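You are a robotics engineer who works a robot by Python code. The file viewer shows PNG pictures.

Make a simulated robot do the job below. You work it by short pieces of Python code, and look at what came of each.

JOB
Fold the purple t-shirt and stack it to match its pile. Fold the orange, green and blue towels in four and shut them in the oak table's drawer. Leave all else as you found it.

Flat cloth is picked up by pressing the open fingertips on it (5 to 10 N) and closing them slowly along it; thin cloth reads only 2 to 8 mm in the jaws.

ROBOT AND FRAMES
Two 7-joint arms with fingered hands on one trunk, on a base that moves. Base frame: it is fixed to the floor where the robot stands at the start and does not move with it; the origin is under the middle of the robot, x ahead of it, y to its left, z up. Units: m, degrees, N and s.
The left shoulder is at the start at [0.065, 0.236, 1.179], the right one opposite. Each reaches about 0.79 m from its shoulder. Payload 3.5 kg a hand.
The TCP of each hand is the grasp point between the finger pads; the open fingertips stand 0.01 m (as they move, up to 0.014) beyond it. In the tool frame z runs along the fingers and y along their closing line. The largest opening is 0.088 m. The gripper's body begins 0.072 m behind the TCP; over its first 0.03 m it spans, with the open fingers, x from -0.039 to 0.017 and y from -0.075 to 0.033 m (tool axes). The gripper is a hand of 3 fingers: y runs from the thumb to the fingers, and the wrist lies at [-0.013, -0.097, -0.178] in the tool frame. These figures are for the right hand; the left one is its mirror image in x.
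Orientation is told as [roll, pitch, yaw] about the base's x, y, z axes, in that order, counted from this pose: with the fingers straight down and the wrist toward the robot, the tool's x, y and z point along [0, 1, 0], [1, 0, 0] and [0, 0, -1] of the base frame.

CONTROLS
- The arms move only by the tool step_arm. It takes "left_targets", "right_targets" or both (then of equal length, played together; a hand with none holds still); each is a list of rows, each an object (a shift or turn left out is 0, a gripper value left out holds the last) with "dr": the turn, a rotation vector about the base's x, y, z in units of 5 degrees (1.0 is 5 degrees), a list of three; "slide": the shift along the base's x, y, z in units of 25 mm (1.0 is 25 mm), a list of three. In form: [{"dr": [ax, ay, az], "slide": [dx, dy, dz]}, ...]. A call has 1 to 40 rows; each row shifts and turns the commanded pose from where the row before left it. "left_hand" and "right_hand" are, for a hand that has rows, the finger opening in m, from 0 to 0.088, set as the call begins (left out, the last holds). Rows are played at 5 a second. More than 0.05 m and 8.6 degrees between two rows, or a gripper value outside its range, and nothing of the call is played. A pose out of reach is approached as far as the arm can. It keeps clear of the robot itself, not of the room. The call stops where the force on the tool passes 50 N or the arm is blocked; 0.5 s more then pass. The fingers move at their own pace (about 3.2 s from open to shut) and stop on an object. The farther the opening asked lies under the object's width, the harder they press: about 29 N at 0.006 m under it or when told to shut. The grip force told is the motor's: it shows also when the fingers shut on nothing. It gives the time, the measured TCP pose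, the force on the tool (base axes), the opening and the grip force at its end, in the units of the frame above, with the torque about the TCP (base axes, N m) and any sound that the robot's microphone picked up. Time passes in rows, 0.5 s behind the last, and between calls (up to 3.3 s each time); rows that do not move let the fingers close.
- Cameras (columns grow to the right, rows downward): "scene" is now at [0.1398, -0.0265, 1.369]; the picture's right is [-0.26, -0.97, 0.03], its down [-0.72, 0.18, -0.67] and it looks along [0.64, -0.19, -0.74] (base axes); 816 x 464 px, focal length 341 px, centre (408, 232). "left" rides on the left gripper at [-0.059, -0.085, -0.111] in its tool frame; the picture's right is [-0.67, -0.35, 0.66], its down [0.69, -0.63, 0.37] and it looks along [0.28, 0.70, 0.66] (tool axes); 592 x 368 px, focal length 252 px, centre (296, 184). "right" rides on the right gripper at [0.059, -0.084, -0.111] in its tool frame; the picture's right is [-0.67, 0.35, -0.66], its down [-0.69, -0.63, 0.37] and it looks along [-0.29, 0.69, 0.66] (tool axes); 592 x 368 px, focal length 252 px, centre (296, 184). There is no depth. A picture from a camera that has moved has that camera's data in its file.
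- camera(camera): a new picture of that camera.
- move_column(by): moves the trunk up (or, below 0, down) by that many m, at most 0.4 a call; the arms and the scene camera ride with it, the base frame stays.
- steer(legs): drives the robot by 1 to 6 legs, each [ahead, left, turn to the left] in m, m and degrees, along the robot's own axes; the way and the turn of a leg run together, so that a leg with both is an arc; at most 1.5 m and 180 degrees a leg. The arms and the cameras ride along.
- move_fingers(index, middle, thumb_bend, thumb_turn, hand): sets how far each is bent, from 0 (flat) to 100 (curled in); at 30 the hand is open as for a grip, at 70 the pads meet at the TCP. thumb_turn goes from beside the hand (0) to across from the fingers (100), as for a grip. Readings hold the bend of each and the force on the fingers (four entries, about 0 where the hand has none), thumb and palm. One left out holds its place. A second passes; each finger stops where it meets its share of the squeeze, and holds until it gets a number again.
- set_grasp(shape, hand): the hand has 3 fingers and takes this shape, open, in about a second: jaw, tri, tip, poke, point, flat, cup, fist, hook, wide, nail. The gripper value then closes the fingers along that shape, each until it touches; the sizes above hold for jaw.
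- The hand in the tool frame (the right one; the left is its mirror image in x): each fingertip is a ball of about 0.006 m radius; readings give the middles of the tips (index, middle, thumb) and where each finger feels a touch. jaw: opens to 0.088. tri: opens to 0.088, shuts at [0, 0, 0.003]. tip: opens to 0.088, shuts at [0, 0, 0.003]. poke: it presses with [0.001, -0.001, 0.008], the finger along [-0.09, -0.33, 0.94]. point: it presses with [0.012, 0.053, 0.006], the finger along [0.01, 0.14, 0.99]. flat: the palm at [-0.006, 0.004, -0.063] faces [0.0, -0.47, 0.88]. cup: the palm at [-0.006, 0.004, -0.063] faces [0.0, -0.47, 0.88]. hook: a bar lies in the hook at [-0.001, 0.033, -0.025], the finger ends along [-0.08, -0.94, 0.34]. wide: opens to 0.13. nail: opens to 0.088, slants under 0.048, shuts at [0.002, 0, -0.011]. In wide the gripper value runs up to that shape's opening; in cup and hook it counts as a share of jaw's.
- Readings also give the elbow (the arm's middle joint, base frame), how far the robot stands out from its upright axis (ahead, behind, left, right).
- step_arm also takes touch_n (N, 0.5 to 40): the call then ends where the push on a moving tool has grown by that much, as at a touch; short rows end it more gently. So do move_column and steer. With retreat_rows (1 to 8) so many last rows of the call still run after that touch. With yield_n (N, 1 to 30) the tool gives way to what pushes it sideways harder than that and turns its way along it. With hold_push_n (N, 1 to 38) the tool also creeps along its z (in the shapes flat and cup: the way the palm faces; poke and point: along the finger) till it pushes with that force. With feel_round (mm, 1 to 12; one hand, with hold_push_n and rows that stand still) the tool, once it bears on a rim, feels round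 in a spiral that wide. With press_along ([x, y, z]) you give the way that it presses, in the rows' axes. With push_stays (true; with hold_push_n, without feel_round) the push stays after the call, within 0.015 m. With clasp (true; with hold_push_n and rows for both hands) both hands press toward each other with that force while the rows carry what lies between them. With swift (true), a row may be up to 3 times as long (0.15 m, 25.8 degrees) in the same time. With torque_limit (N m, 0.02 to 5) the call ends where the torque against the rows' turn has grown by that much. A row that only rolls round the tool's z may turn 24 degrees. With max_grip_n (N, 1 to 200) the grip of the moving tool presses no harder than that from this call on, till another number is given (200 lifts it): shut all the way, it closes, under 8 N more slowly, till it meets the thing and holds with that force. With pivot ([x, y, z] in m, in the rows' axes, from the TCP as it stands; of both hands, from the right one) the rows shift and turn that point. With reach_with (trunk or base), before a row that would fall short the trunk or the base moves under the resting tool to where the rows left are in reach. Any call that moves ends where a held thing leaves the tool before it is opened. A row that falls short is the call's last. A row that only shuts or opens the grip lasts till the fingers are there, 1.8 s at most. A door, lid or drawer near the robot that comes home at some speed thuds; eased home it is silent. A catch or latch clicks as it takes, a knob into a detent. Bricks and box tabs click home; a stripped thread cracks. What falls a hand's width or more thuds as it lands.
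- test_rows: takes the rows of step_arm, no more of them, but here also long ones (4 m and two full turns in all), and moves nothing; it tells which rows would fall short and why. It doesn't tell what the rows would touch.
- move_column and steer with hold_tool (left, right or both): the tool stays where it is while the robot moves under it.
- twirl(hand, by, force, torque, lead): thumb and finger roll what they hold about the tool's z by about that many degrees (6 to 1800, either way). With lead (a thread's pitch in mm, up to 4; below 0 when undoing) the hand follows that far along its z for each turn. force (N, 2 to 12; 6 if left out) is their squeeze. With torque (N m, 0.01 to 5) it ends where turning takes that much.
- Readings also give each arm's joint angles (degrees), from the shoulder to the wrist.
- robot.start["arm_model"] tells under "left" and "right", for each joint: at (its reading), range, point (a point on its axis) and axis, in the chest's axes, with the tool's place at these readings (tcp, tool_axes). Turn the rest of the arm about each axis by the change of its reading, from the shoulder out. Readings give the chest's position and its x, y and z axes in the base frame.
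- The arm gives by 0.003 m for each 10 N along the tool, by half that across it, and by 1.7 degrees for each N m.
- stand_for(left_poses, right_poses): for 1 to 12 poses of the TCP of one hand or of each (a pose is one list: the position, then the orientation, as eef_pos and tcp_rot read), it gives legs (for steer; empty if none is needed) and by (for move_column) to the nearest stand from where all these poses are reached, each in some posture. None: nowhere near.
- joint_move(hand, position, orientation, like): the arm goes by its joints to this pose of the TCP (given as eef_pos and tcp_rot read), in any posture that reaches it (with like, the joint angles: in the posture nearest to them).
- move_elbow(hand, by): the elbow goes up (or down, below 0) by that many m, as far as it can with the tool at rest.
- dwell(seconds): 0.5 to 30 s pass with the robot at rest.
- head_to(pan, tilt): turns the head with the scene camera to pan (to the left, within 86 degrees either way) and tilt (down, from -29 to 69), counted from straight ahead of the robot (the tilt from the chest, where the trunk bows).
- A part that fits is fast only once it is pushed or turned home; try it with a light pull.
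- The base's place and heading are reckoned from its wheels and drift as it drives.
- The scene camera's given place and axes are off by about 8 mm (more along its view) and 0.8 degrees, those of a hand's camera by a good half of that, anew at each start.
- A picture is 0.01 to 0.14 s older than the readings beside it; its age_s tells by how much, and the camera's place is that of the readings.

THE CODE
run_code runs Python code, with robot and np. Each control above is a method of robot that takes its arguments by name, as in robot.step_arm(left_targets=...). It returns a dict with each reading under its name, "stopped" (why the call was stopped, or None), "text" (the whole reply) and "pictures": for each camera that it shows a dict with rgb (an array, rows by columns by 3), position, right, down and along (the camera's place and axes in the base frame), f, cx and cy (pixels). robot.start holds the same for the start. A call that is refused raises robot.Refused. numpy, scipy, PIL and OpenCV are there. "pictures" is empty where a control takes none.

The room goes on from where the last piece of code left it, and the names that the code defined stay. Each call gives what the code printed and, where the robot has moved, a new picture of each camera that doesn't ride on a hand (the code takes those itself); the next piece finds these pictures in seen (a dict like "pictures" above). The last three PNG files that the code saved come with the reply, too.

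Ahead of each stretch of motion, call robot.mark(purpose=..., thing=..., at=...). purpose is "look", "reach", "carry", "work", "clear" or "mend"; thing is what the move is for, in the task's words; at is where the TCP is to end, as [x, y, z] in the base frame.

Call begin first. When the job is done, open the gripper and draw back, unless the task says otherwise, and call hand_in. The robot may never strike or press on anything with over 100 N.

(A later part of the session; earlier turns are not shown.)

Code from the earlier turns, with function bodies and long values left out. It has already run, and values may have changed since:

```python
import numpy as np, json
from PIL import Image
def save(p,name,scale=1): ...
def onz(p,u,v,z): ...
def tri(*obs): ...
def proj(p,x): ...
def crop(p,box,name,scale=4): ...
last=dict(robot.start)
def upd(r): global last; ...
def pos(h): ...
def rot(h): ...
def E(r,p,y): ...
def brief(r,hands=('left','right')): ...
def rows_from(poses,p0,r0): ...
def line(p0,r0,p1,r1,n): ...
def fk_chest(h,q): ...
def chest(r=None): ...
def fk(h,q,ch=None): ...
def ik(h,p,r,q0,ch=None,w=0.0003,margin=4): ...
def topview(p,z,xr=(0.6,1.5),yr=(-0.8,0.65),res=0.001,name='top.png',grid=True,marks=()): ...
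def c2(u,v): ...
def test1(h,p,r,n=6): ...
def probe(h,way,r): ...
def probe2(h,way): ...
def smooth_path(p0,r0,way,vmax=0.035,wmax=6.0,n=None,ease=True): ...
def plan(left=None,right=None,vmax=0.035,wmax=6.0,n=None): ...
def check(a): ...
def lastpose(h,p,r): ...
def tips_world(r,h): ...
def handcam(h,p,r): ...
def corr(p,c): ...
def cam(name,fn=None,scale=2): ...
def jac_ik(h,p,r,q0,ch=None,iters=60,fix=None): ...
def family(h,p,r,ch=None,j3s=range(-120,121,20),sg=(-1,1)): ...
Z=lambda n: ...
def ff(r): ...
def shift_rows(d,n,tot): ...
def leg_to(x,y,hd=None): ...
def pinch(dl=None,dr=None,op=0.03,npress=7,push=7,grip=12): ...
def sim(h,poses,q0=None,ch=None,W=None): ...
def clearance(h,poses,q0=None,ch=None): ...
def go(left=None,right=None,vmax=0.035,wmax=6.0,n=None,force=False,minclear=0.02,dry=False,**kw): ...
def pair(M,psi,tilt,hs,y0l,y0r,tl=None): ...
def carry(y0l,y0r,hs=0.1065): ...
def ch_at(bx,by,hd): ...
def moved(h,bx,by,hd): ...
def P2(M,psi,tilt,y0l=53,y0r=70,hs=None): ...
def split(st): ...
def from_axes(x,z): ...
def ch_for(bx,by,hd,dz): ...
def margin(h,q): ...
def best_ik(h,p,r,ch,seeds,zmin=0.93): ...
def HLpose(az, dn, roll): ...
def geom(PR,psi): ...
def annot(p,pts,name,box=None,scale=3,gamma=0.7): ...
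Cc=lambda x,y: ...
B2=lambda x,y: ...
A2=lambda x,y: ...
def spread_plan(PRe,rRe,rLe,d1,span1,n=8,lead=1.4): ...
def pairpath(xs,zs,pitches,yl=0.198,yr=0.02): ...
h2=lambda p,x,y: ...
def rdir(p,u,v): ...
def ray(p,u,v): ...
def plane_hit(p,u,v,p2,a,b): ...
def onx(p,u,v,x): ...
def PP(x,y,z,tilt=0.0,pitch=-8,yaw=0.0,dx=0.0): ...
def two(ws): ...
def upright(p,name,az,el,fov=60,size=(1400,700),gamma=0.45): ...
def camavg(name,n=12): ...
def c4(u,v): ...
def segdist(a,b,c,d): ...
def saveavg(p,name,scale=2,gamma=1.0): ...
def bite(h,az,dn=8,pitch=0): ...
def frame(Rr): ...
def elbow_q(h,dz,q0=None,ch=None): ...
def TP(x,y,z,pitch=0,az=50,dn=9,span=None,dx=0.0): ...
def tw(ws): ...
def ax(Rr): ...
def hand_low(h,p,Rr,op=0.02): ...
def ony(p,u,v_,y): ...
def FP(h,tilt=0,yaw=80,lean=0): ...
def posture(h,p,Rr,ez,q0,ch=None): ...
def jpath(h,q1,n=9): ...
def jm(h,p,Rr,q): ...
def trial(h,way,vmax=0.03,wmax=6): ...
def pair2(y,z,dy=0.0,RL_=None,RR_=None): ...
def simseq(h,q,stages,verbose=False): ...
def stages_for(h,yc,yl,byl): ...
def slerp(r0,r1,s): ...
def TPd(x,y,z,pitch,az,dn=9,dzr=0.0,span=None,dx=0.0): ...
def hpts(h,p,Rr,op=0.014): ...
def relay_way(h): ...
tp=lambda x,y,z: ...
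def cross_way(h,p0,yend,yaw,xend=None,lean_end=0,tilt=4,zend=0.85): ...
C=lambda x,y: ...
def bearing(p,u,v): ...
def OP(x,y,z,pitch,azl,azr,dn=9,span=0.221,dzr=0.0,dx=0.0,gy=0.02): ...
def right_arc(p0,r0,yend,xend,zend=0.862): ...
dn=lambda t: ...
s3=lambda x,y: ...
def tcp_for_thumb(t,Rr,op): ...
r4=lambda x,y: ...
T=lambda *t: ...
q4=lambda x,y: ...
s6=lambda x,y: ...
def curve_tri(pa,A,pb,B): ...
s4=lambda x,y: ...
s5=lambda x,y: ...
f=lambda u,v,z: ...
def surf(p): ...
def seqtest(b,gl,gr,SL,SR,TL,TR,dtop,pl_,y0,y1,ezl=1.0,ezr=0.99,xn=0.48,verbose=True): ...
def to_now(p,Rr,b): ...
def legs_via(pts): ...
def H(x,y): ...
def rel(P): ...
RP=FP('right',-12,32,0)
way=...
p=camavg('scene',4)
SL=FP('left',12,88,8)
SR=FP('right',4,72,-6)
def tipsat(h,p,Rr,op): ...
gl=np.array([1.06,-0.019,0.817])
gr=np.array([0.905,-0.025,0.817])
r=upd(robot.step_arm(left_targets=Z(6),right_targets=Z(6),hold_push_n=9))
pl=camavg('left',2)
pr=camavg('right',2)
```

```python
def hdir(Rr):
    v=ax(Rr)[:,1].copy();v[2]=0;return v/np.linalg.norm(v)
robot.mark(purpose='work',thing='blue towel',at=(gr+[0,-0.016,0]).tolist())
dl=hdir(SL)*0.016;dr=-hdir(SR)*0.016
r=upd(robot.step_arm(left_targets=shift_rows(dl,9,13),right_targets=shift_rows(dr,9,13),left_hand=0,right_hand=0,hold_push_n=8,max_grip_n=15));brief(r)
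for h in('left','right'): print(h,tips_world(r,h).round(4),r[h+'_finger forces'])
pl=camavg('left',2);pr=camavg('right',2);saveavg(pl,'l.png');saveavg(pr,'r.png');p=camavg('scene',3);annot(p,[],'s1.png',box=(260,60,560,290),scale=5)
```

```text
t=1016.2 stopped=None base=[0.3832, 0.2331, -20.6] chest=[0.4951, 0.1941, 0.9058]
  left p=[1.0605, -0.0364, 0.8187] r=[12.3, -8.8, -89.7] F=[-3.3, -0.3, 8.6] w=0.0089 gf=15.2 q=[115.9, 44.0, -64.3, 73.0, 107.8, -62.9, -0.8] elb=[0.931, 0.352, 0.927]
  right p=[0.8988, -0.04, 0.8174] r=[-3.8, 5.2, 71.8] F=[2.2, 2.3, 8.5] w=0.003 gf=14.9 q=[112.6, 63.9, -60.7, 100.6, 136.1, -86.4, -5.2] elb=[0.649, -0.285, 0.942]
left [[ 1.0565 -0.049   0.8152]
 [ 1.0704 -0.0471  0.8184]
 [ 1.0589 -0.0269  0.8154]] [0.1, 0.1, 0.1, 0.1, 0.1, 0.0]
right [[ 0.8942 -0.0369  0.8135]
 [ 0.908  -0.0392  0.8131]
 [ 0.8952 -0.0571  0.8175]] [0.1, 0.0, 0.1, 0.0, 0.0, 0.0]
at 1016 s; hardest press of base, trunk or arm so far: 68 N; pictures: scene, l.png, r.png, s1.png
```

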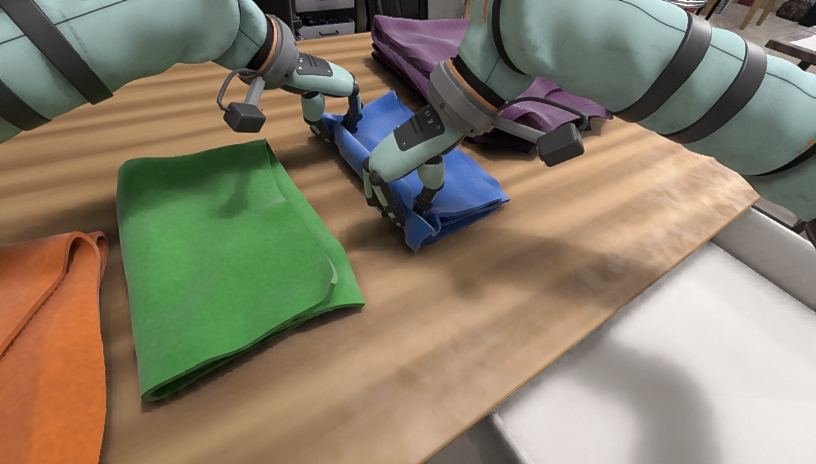

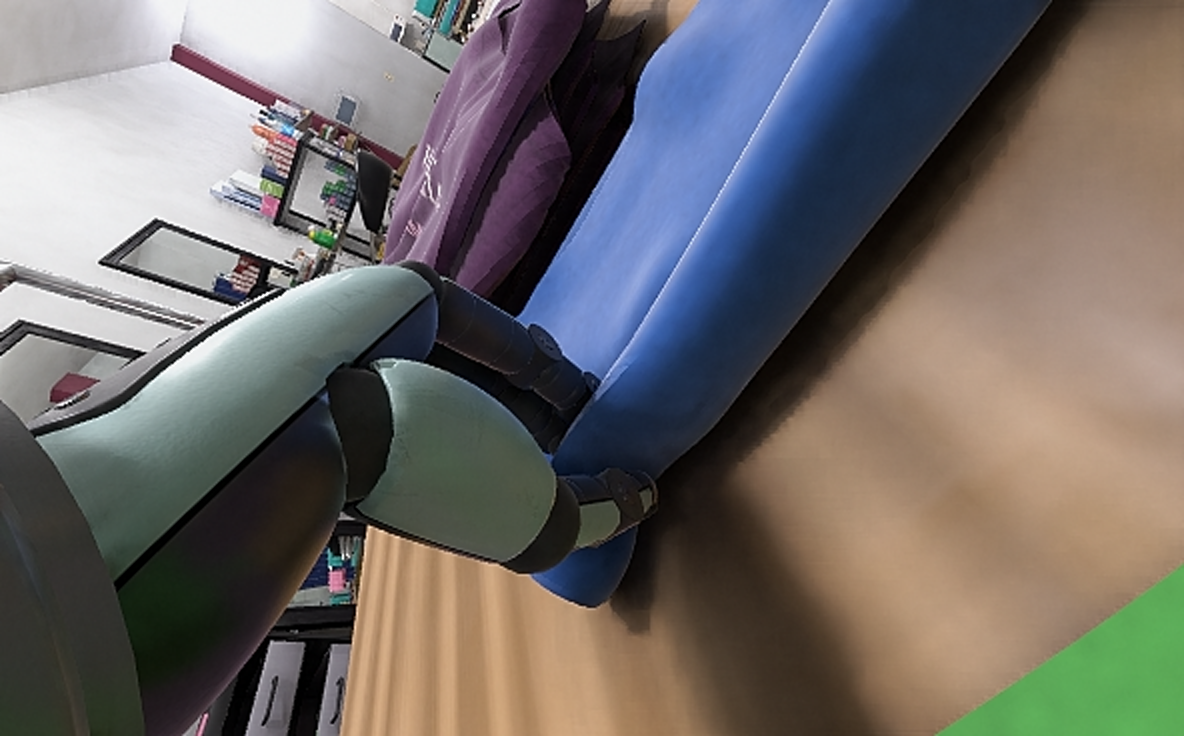

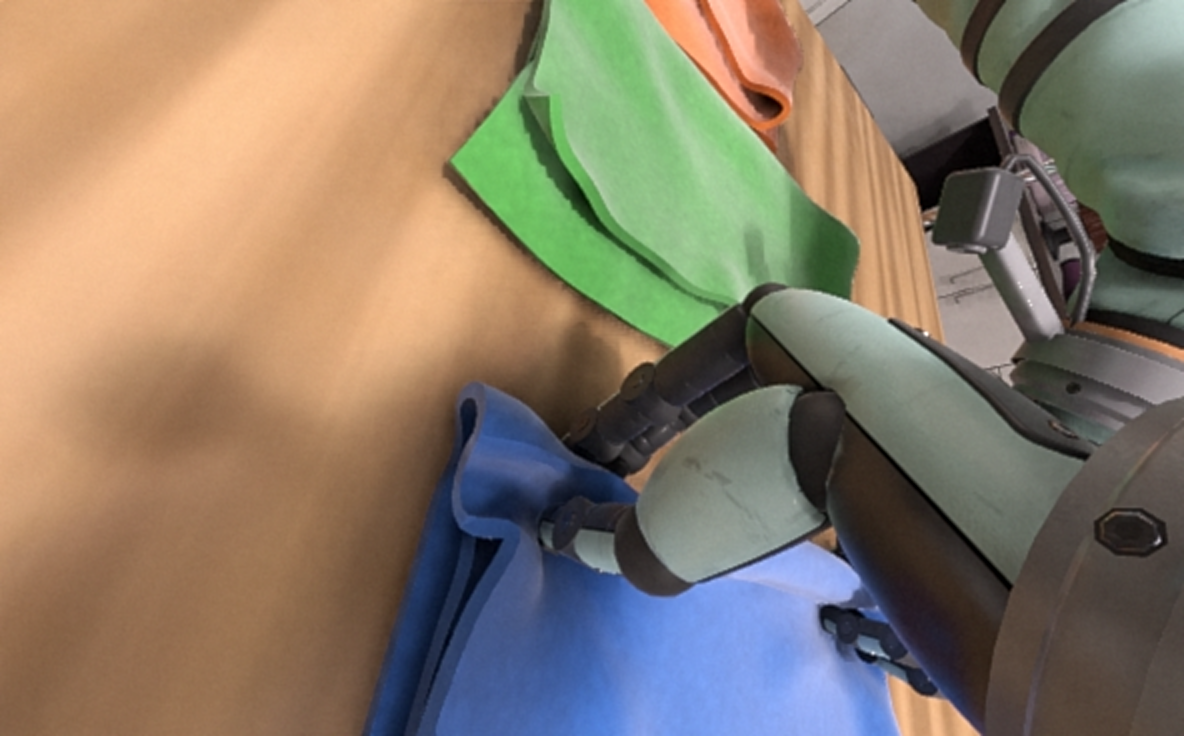

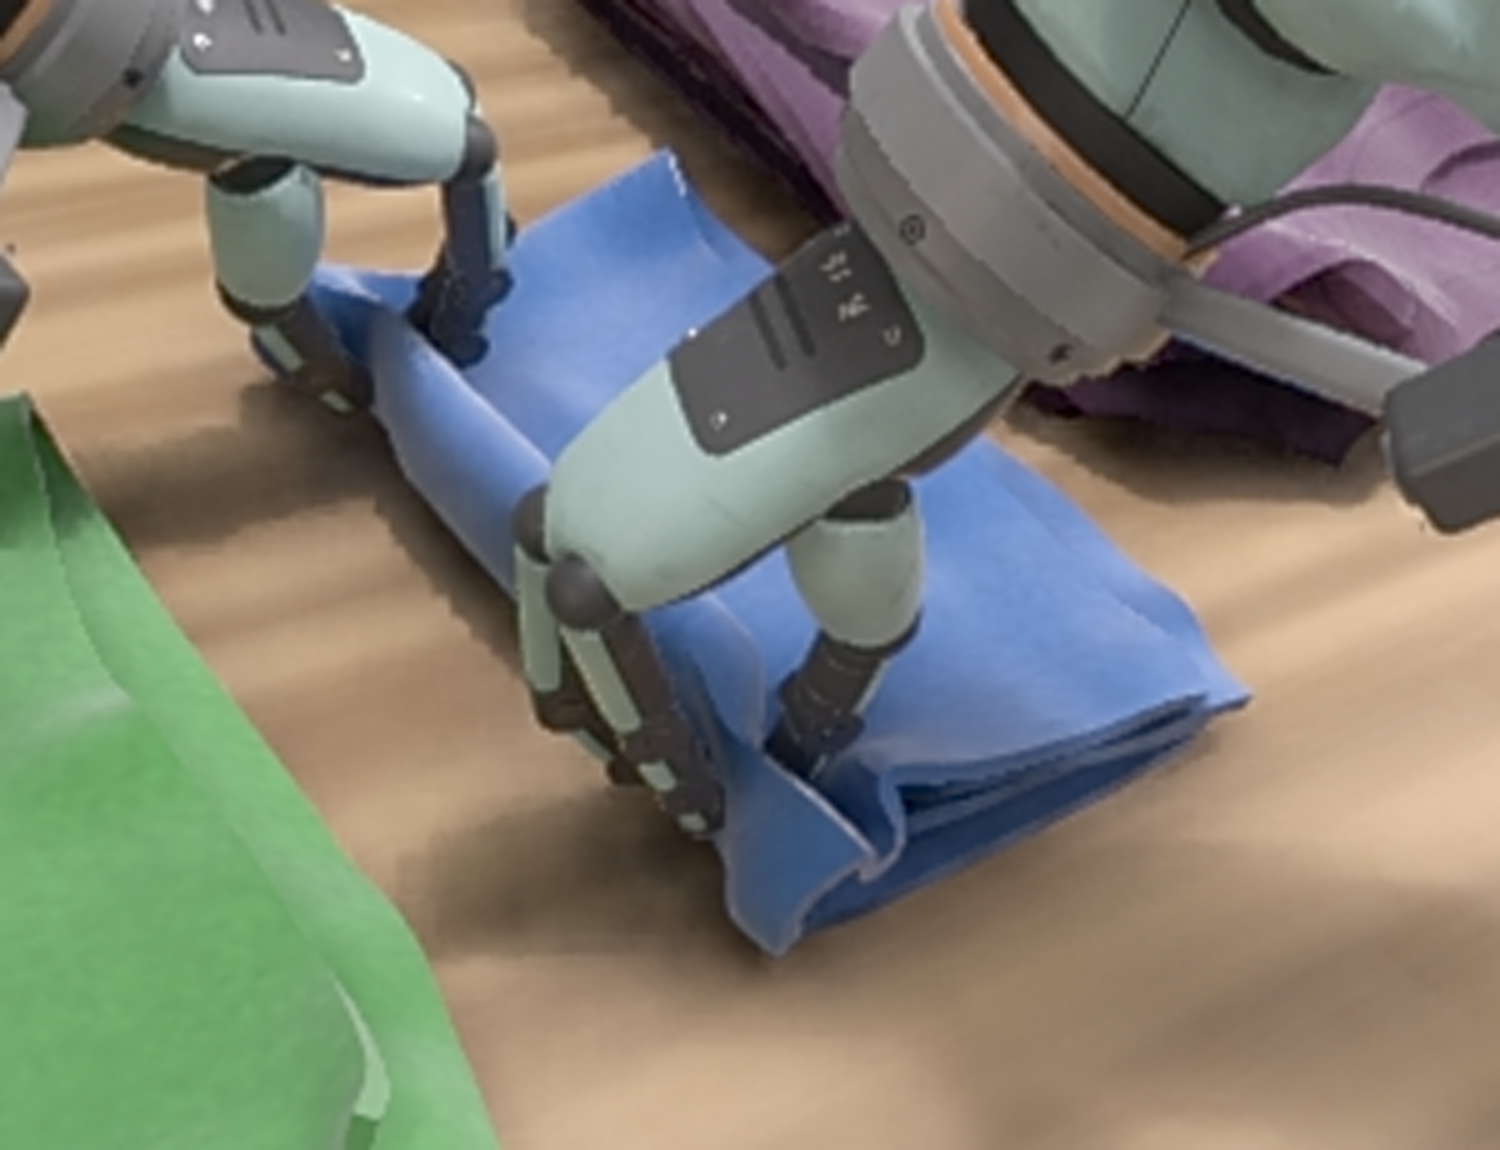

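```python
robot.mark(purpose='carry',thing='blue towel',at=(pos('right')+[0,0,0.05]).tolist())
GL=pos('left').copy();GR=pos('right').copy()
go(left=[(GL+[0,0,0.05],SL)],right=[(GR+[0,0,0.05],SR)],vmax=0.012)
pl=camavg('left',2);pr=camavg('right',2);saveavg(pl,'l.png');saveavg(pr,'r.png');p=camavg('scene',3);annot(p,[],'s1.png',box=(260,30,560,290),scale=4)
```

```text
t=1017.9 stopped=None base=[0.3832, 0.2331, -20.6] chest=[0.497, 0.193, 0.9053]
  left p=[1.0618, -0.0363, 0.8646] r=[12.4, -8.1, -89.7] F=[-3.8, 0.0, -0.9] w=0.0085 gf=14.8 q=[120.8, 43.5, -62.8, 69.6, 112.7, -69.4, 0.1] elb=[0.927, 0.344, 0.952]
  right p=[0.8999, -0.0413, 0.8648] r=[-3.8, 4.8, 71.3] F=[-0.1, 0.7, -0.3] w=0.0 gf=14.9 q=[118.4, 64.1, -59.9, 97.2, 142.2, -91.8, -2.4] elb=[0.65, -0.28, 0.966]
at 1018 s; hardest press of base, trunk or arm so far: 68 N; pictures: scene, l.png, r.png, s1.png
```

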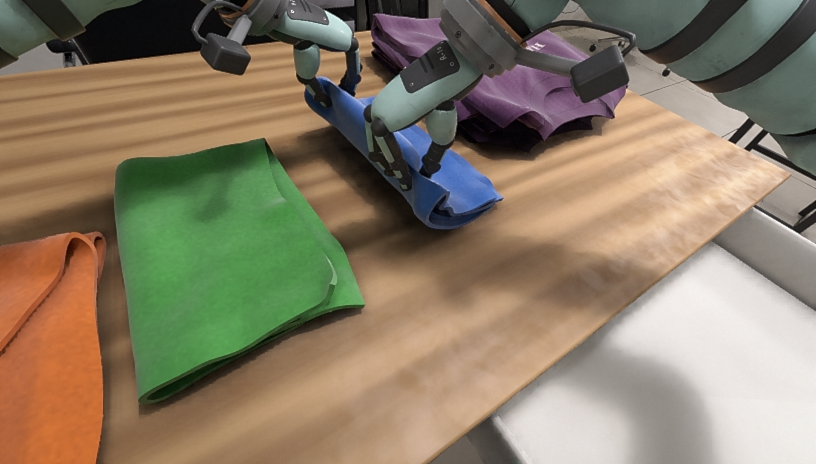

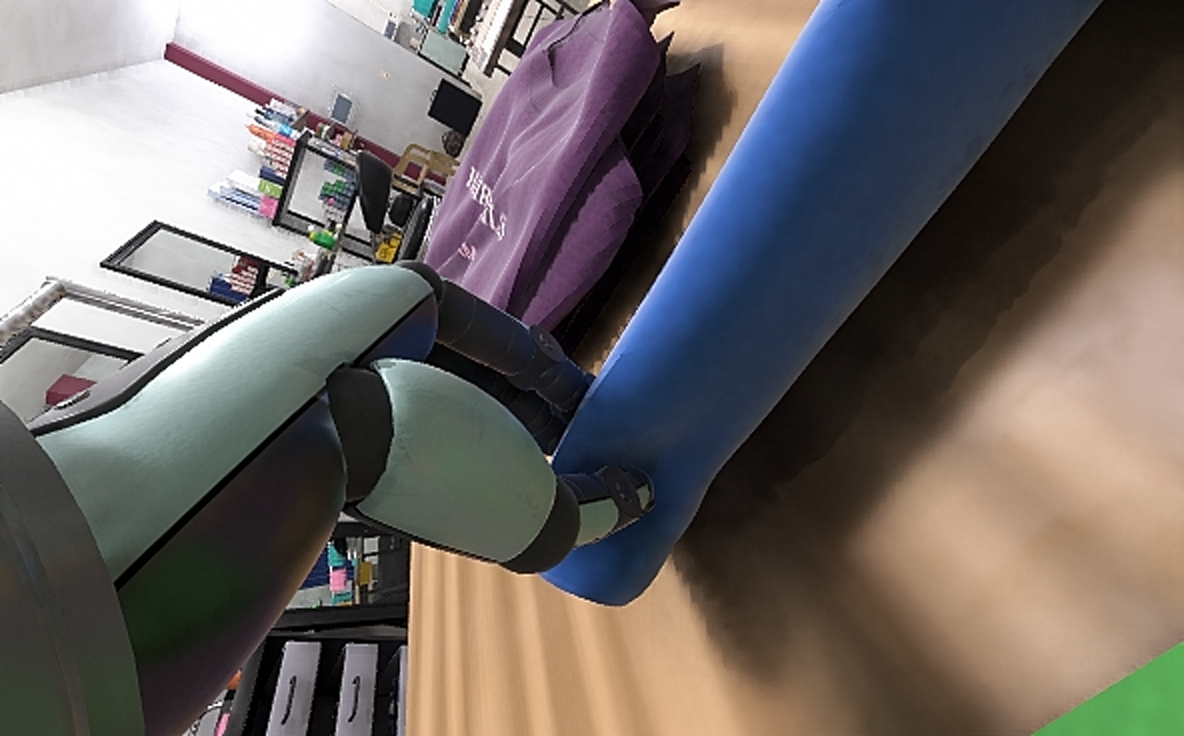

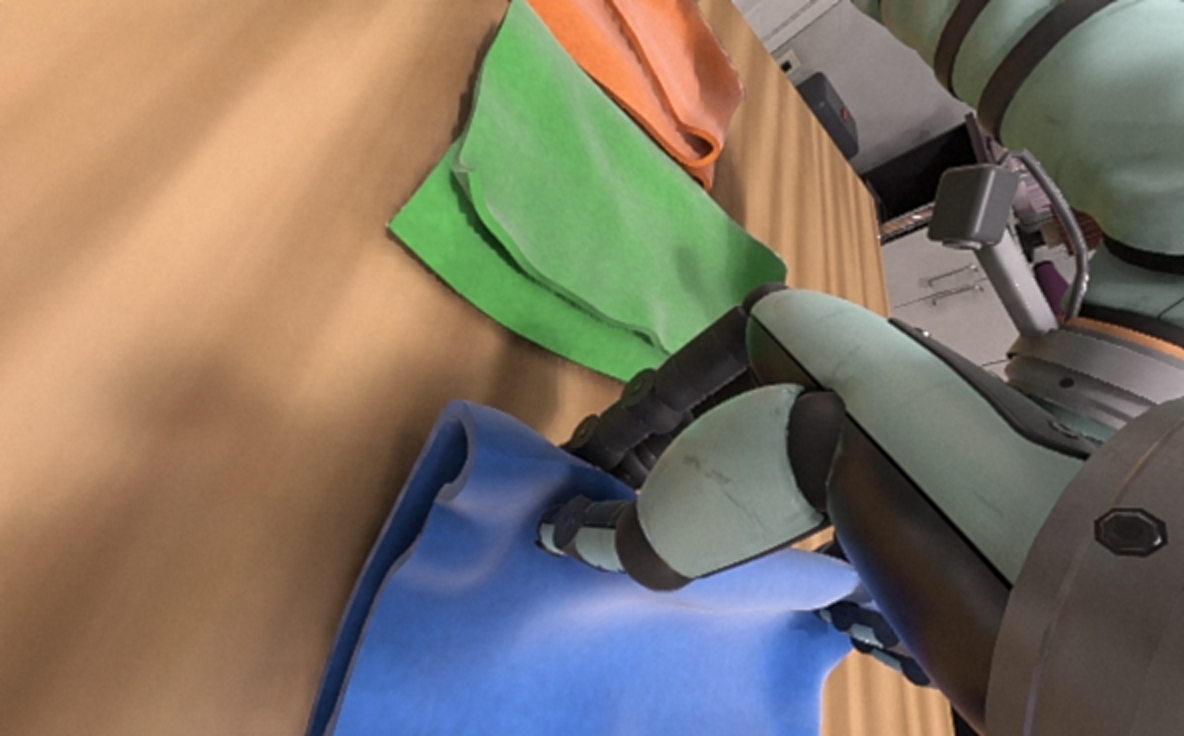

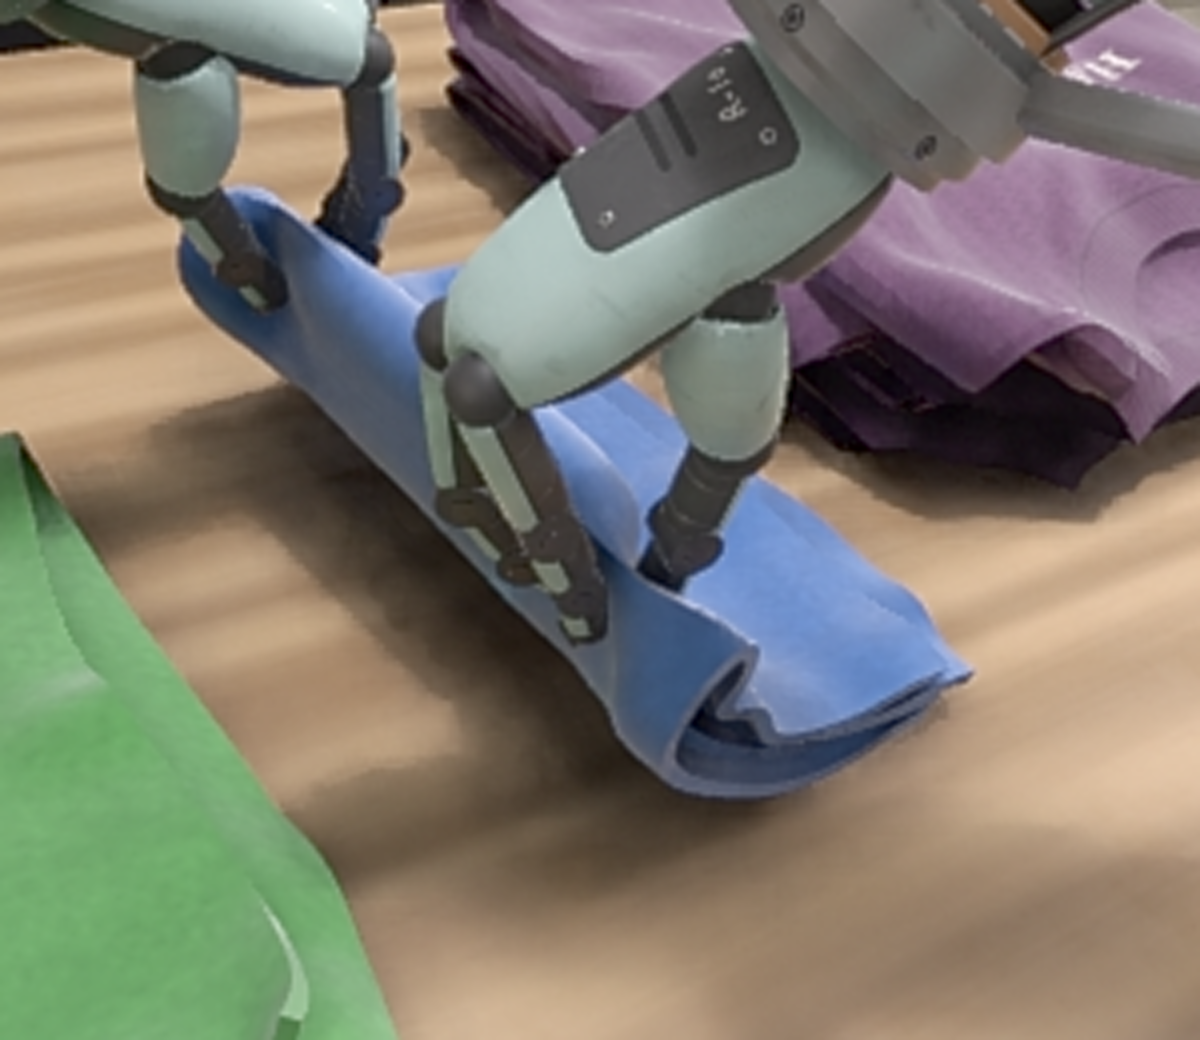

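```python
p=camavg('scene',10);annot(p,[],'s1.png',box=(390,150,520,245),scale=11,gamma=0.6)
pr=camavg('right',6);annot(pr,[],'r.png',box=(130,180,340,368),scale=5,gamma=0.6)
print(last['right_fingertips'],last['left_fingertips'])
```

```text
[[0.005, 0.0011, 0.0031], [-0.0103, 0.0019, 0.0053], [-0.0027, -0.0162, 0.0024]] [[-0.0063, 0.0099, 0.003], [0.0088, 0.0099, 0.0032], [-0.0024, -0.0093, 0.0021]]
at 1018 s; hardest press of base, trunk or arm so far: 68 N; pictures: s1.png, r.png
```

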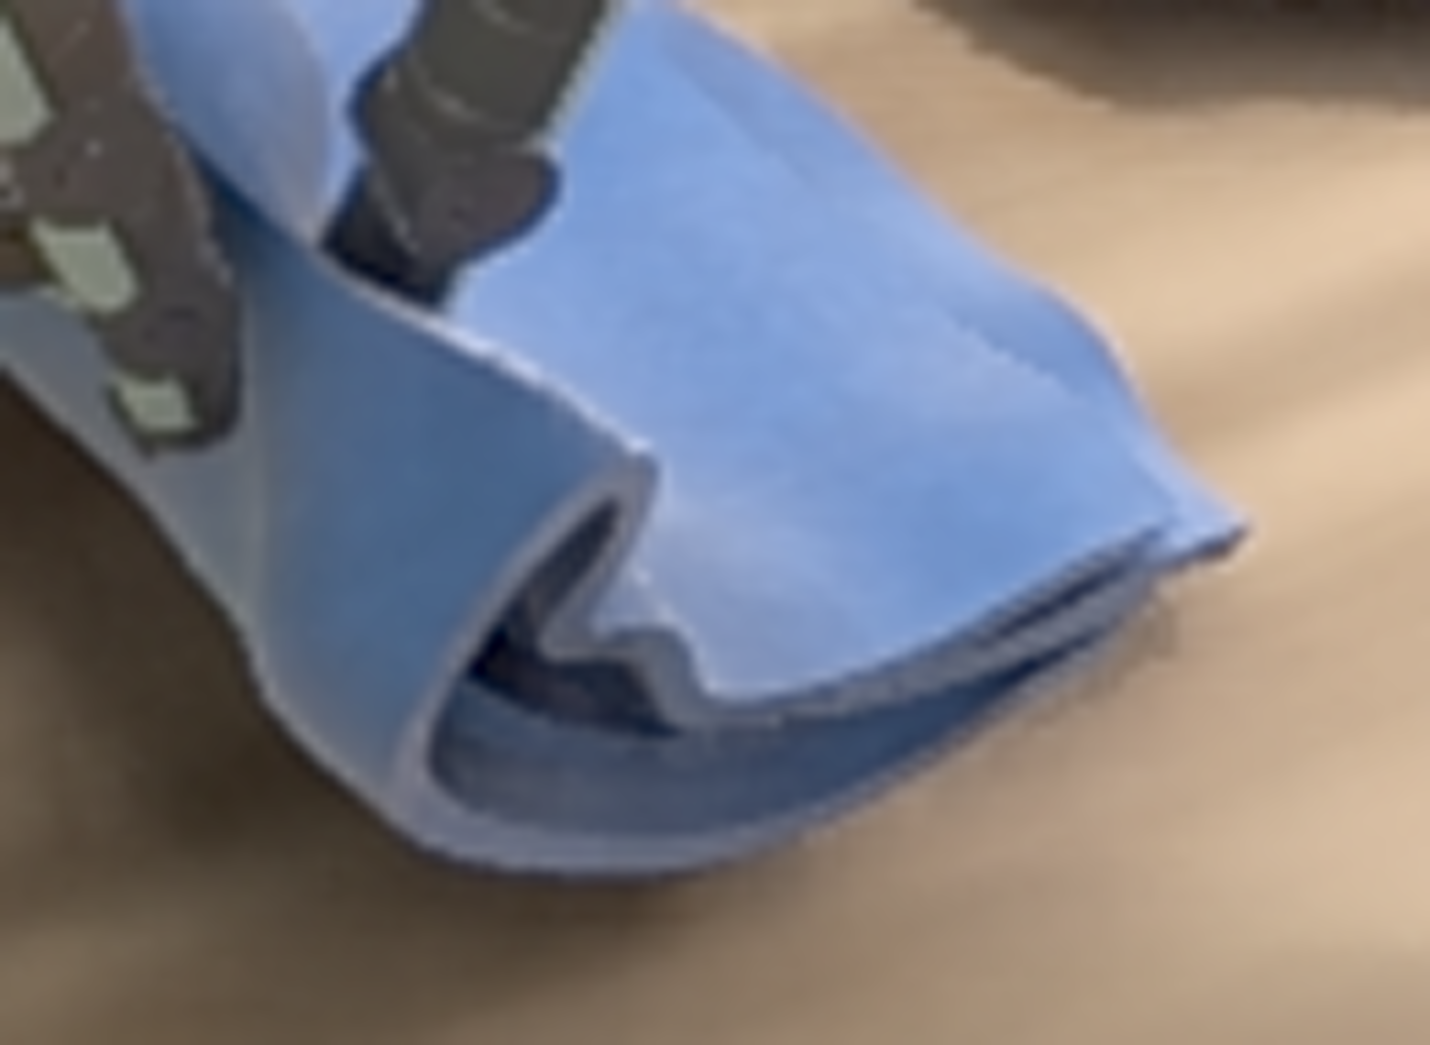

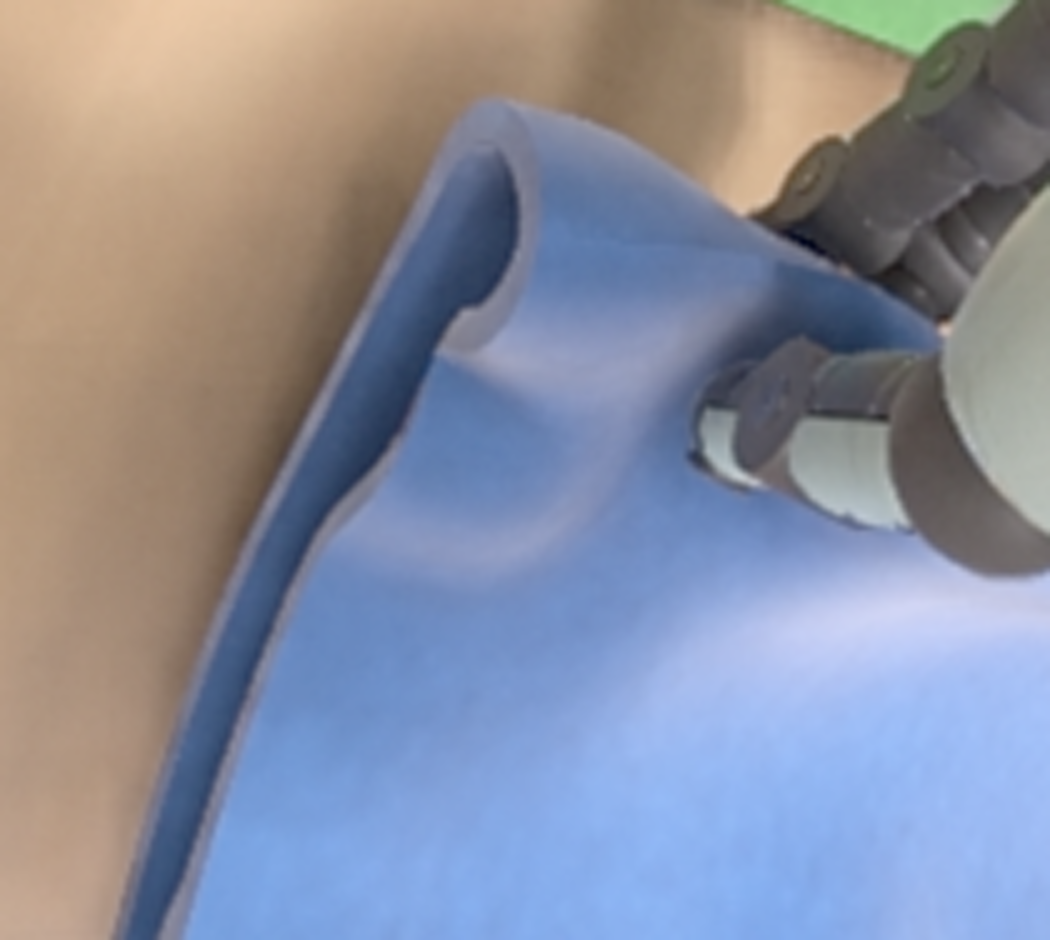

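```python
TL=FP('left',15,88,4);TR=FP('right',6,72,2)
dtop=np.array([-0.015,0.0,0.125])
robot.mark(purpose='carry',thing='blue towel',at=(GR+dtop).tolist())
go(left=[(GL+dtop,TL)],right=[(GR+dtop,TR)],vmax=0.012)
pl=camavg('left',2);pr=camavg('right',2);saveavg(pl,'l.png');saveavg(pr,'r.png');p=camavg('scene',6);annot(p,[],'s1.png',box=(260,0,560,260),scale=4)
```

```text
t=1020.2 stopped=None base=[0.3832, 0.2331, -20.6] chest=[0.4969, 0.1929, 0.9054]
  left p=[1.0454, -0.0365, 0.9442] r=[14.7, -3.8, -89.4] F=[-2.0, 0.2, -1.2] w=0.0081 gf=14.8 q=[131.6, 40.7, -63.0, 62.8, 118.8, -82.4, 4.9] elb=[0.91, 0.321, 1.004]
  right p=[0.884, -0.0402, 0.9414] r=[-5.8, -4.2, 72.2] F=[0.9, 0.1, 0.2] w=0.0 gf=15.3 q=[121.3, 68.0, -53.3, 96.1, 150.2, -92.2, -3.1] elb=[0.631, -0.287, 0.985]
at 1021 s; hardest press of base, trunk or arm so far: 68 N; pictures: scene, l.png, r.png, s1.png
```

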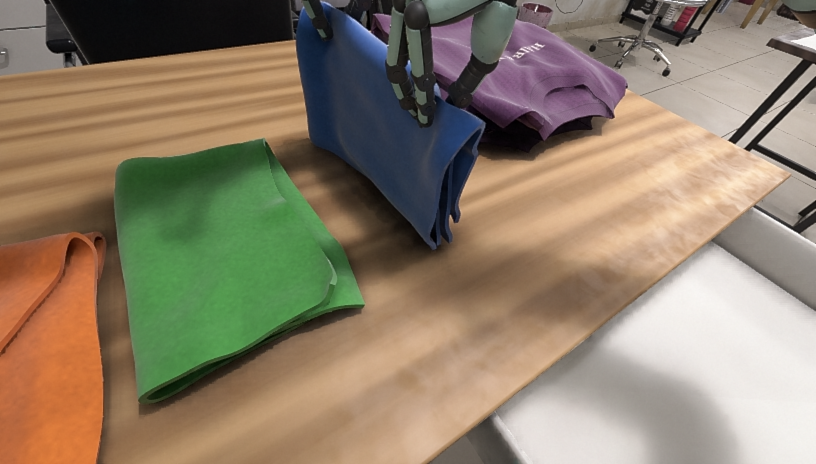

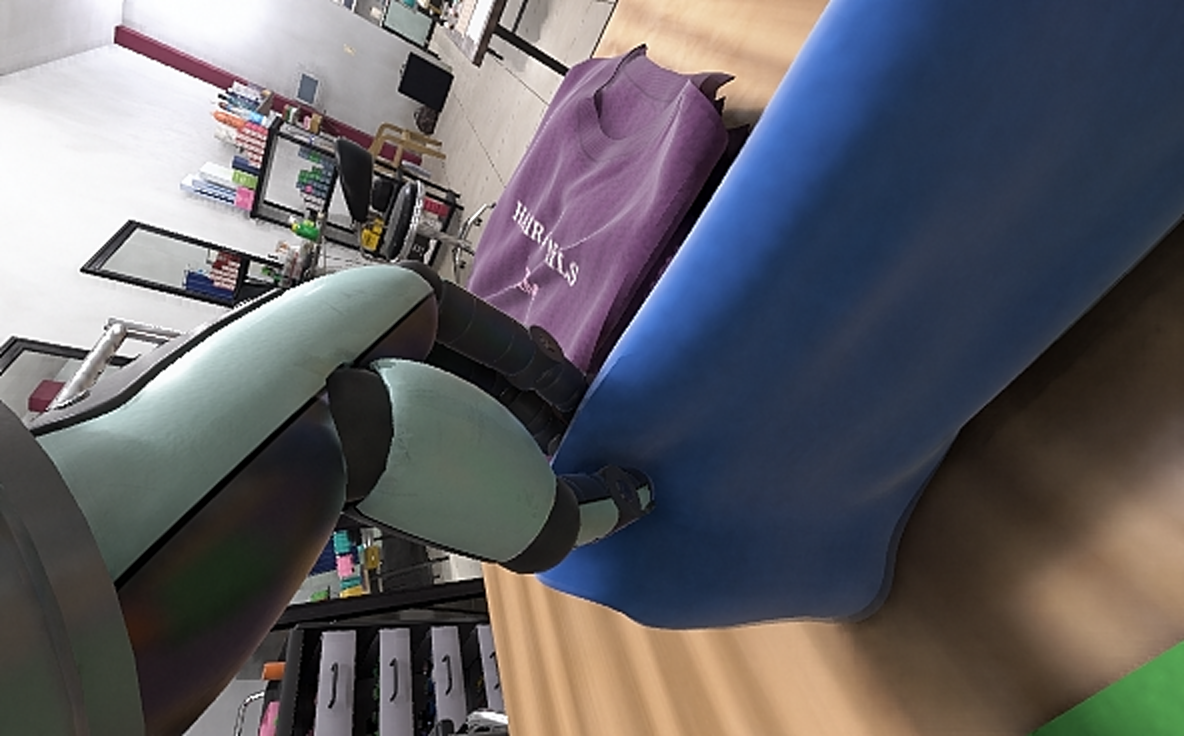

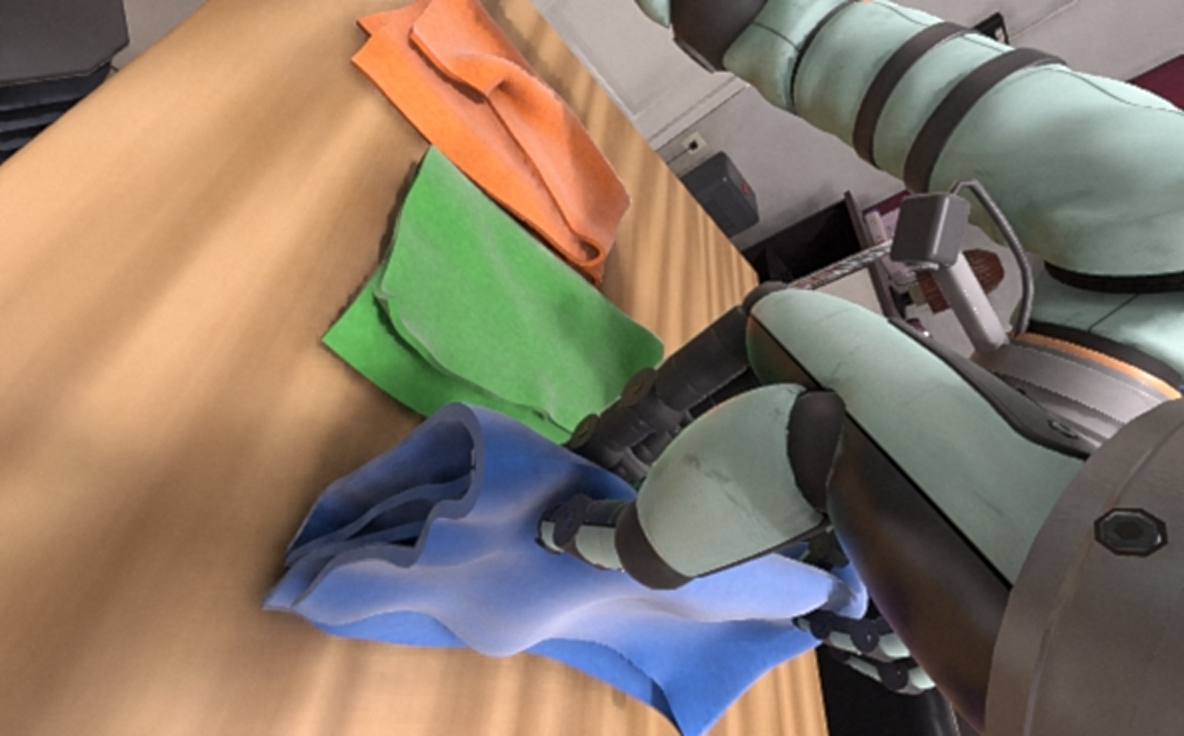

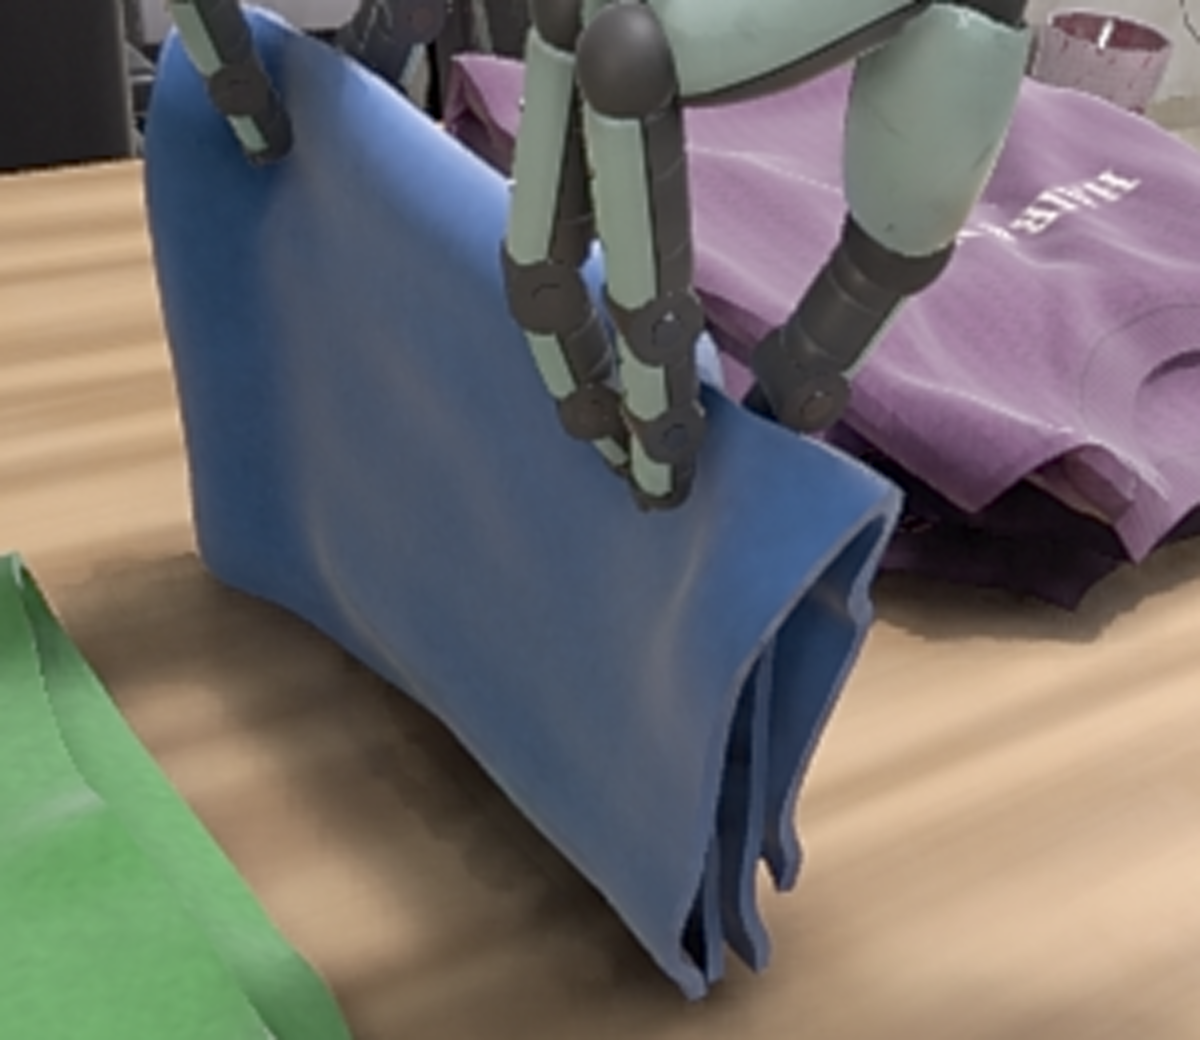

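```python
dtop=np.array([-0.02,0.0,0.15])
go(left=[(GL+dtop,TL)],right=[(GR+dtop,TR)],vmax=0.012)
pl=camavg('left',2);pr=camavg('right',4);annot(pr,[],'r.png',box=(100,160,440,368),scale=4,gamma=0.6);p=camavg('scene',6);annot(p,[],'s1.png',box=(280,0,560,260),scale=4)
```

```text
t=1022.4 stopped=None base=[0.3832, 0.2331, -20.6] chest=[0.4969, 0.193, 0.9054]
  left p=[1.0404, -0.0365, 0.9678] r=[15.0, -4.6, -88.9] F=[-1.8, 1.0, 1.3] w=0.0081 gf=14.7 q=[134.0, 40.4, -62.4, 61.5, 119.8, -84.2, 6.1] elb=[0.905, 0.318, 1.015]
  right p=[0.8789, -0.0394, 0.9674] r=[-5.6, -3.6, 72.2] F=[0.3, 1.0, -0.6] w=0.0 gf=15.0 q=[125.3, 67.4, -53.7, 93.4, 153.5, -96.2, -0.5] elb=[0.632, -0.281, 0.999]
at 1024 s; hardest press of base, trunk or arm so far: 68 N; pictures: scene, r.png, s1.png
```

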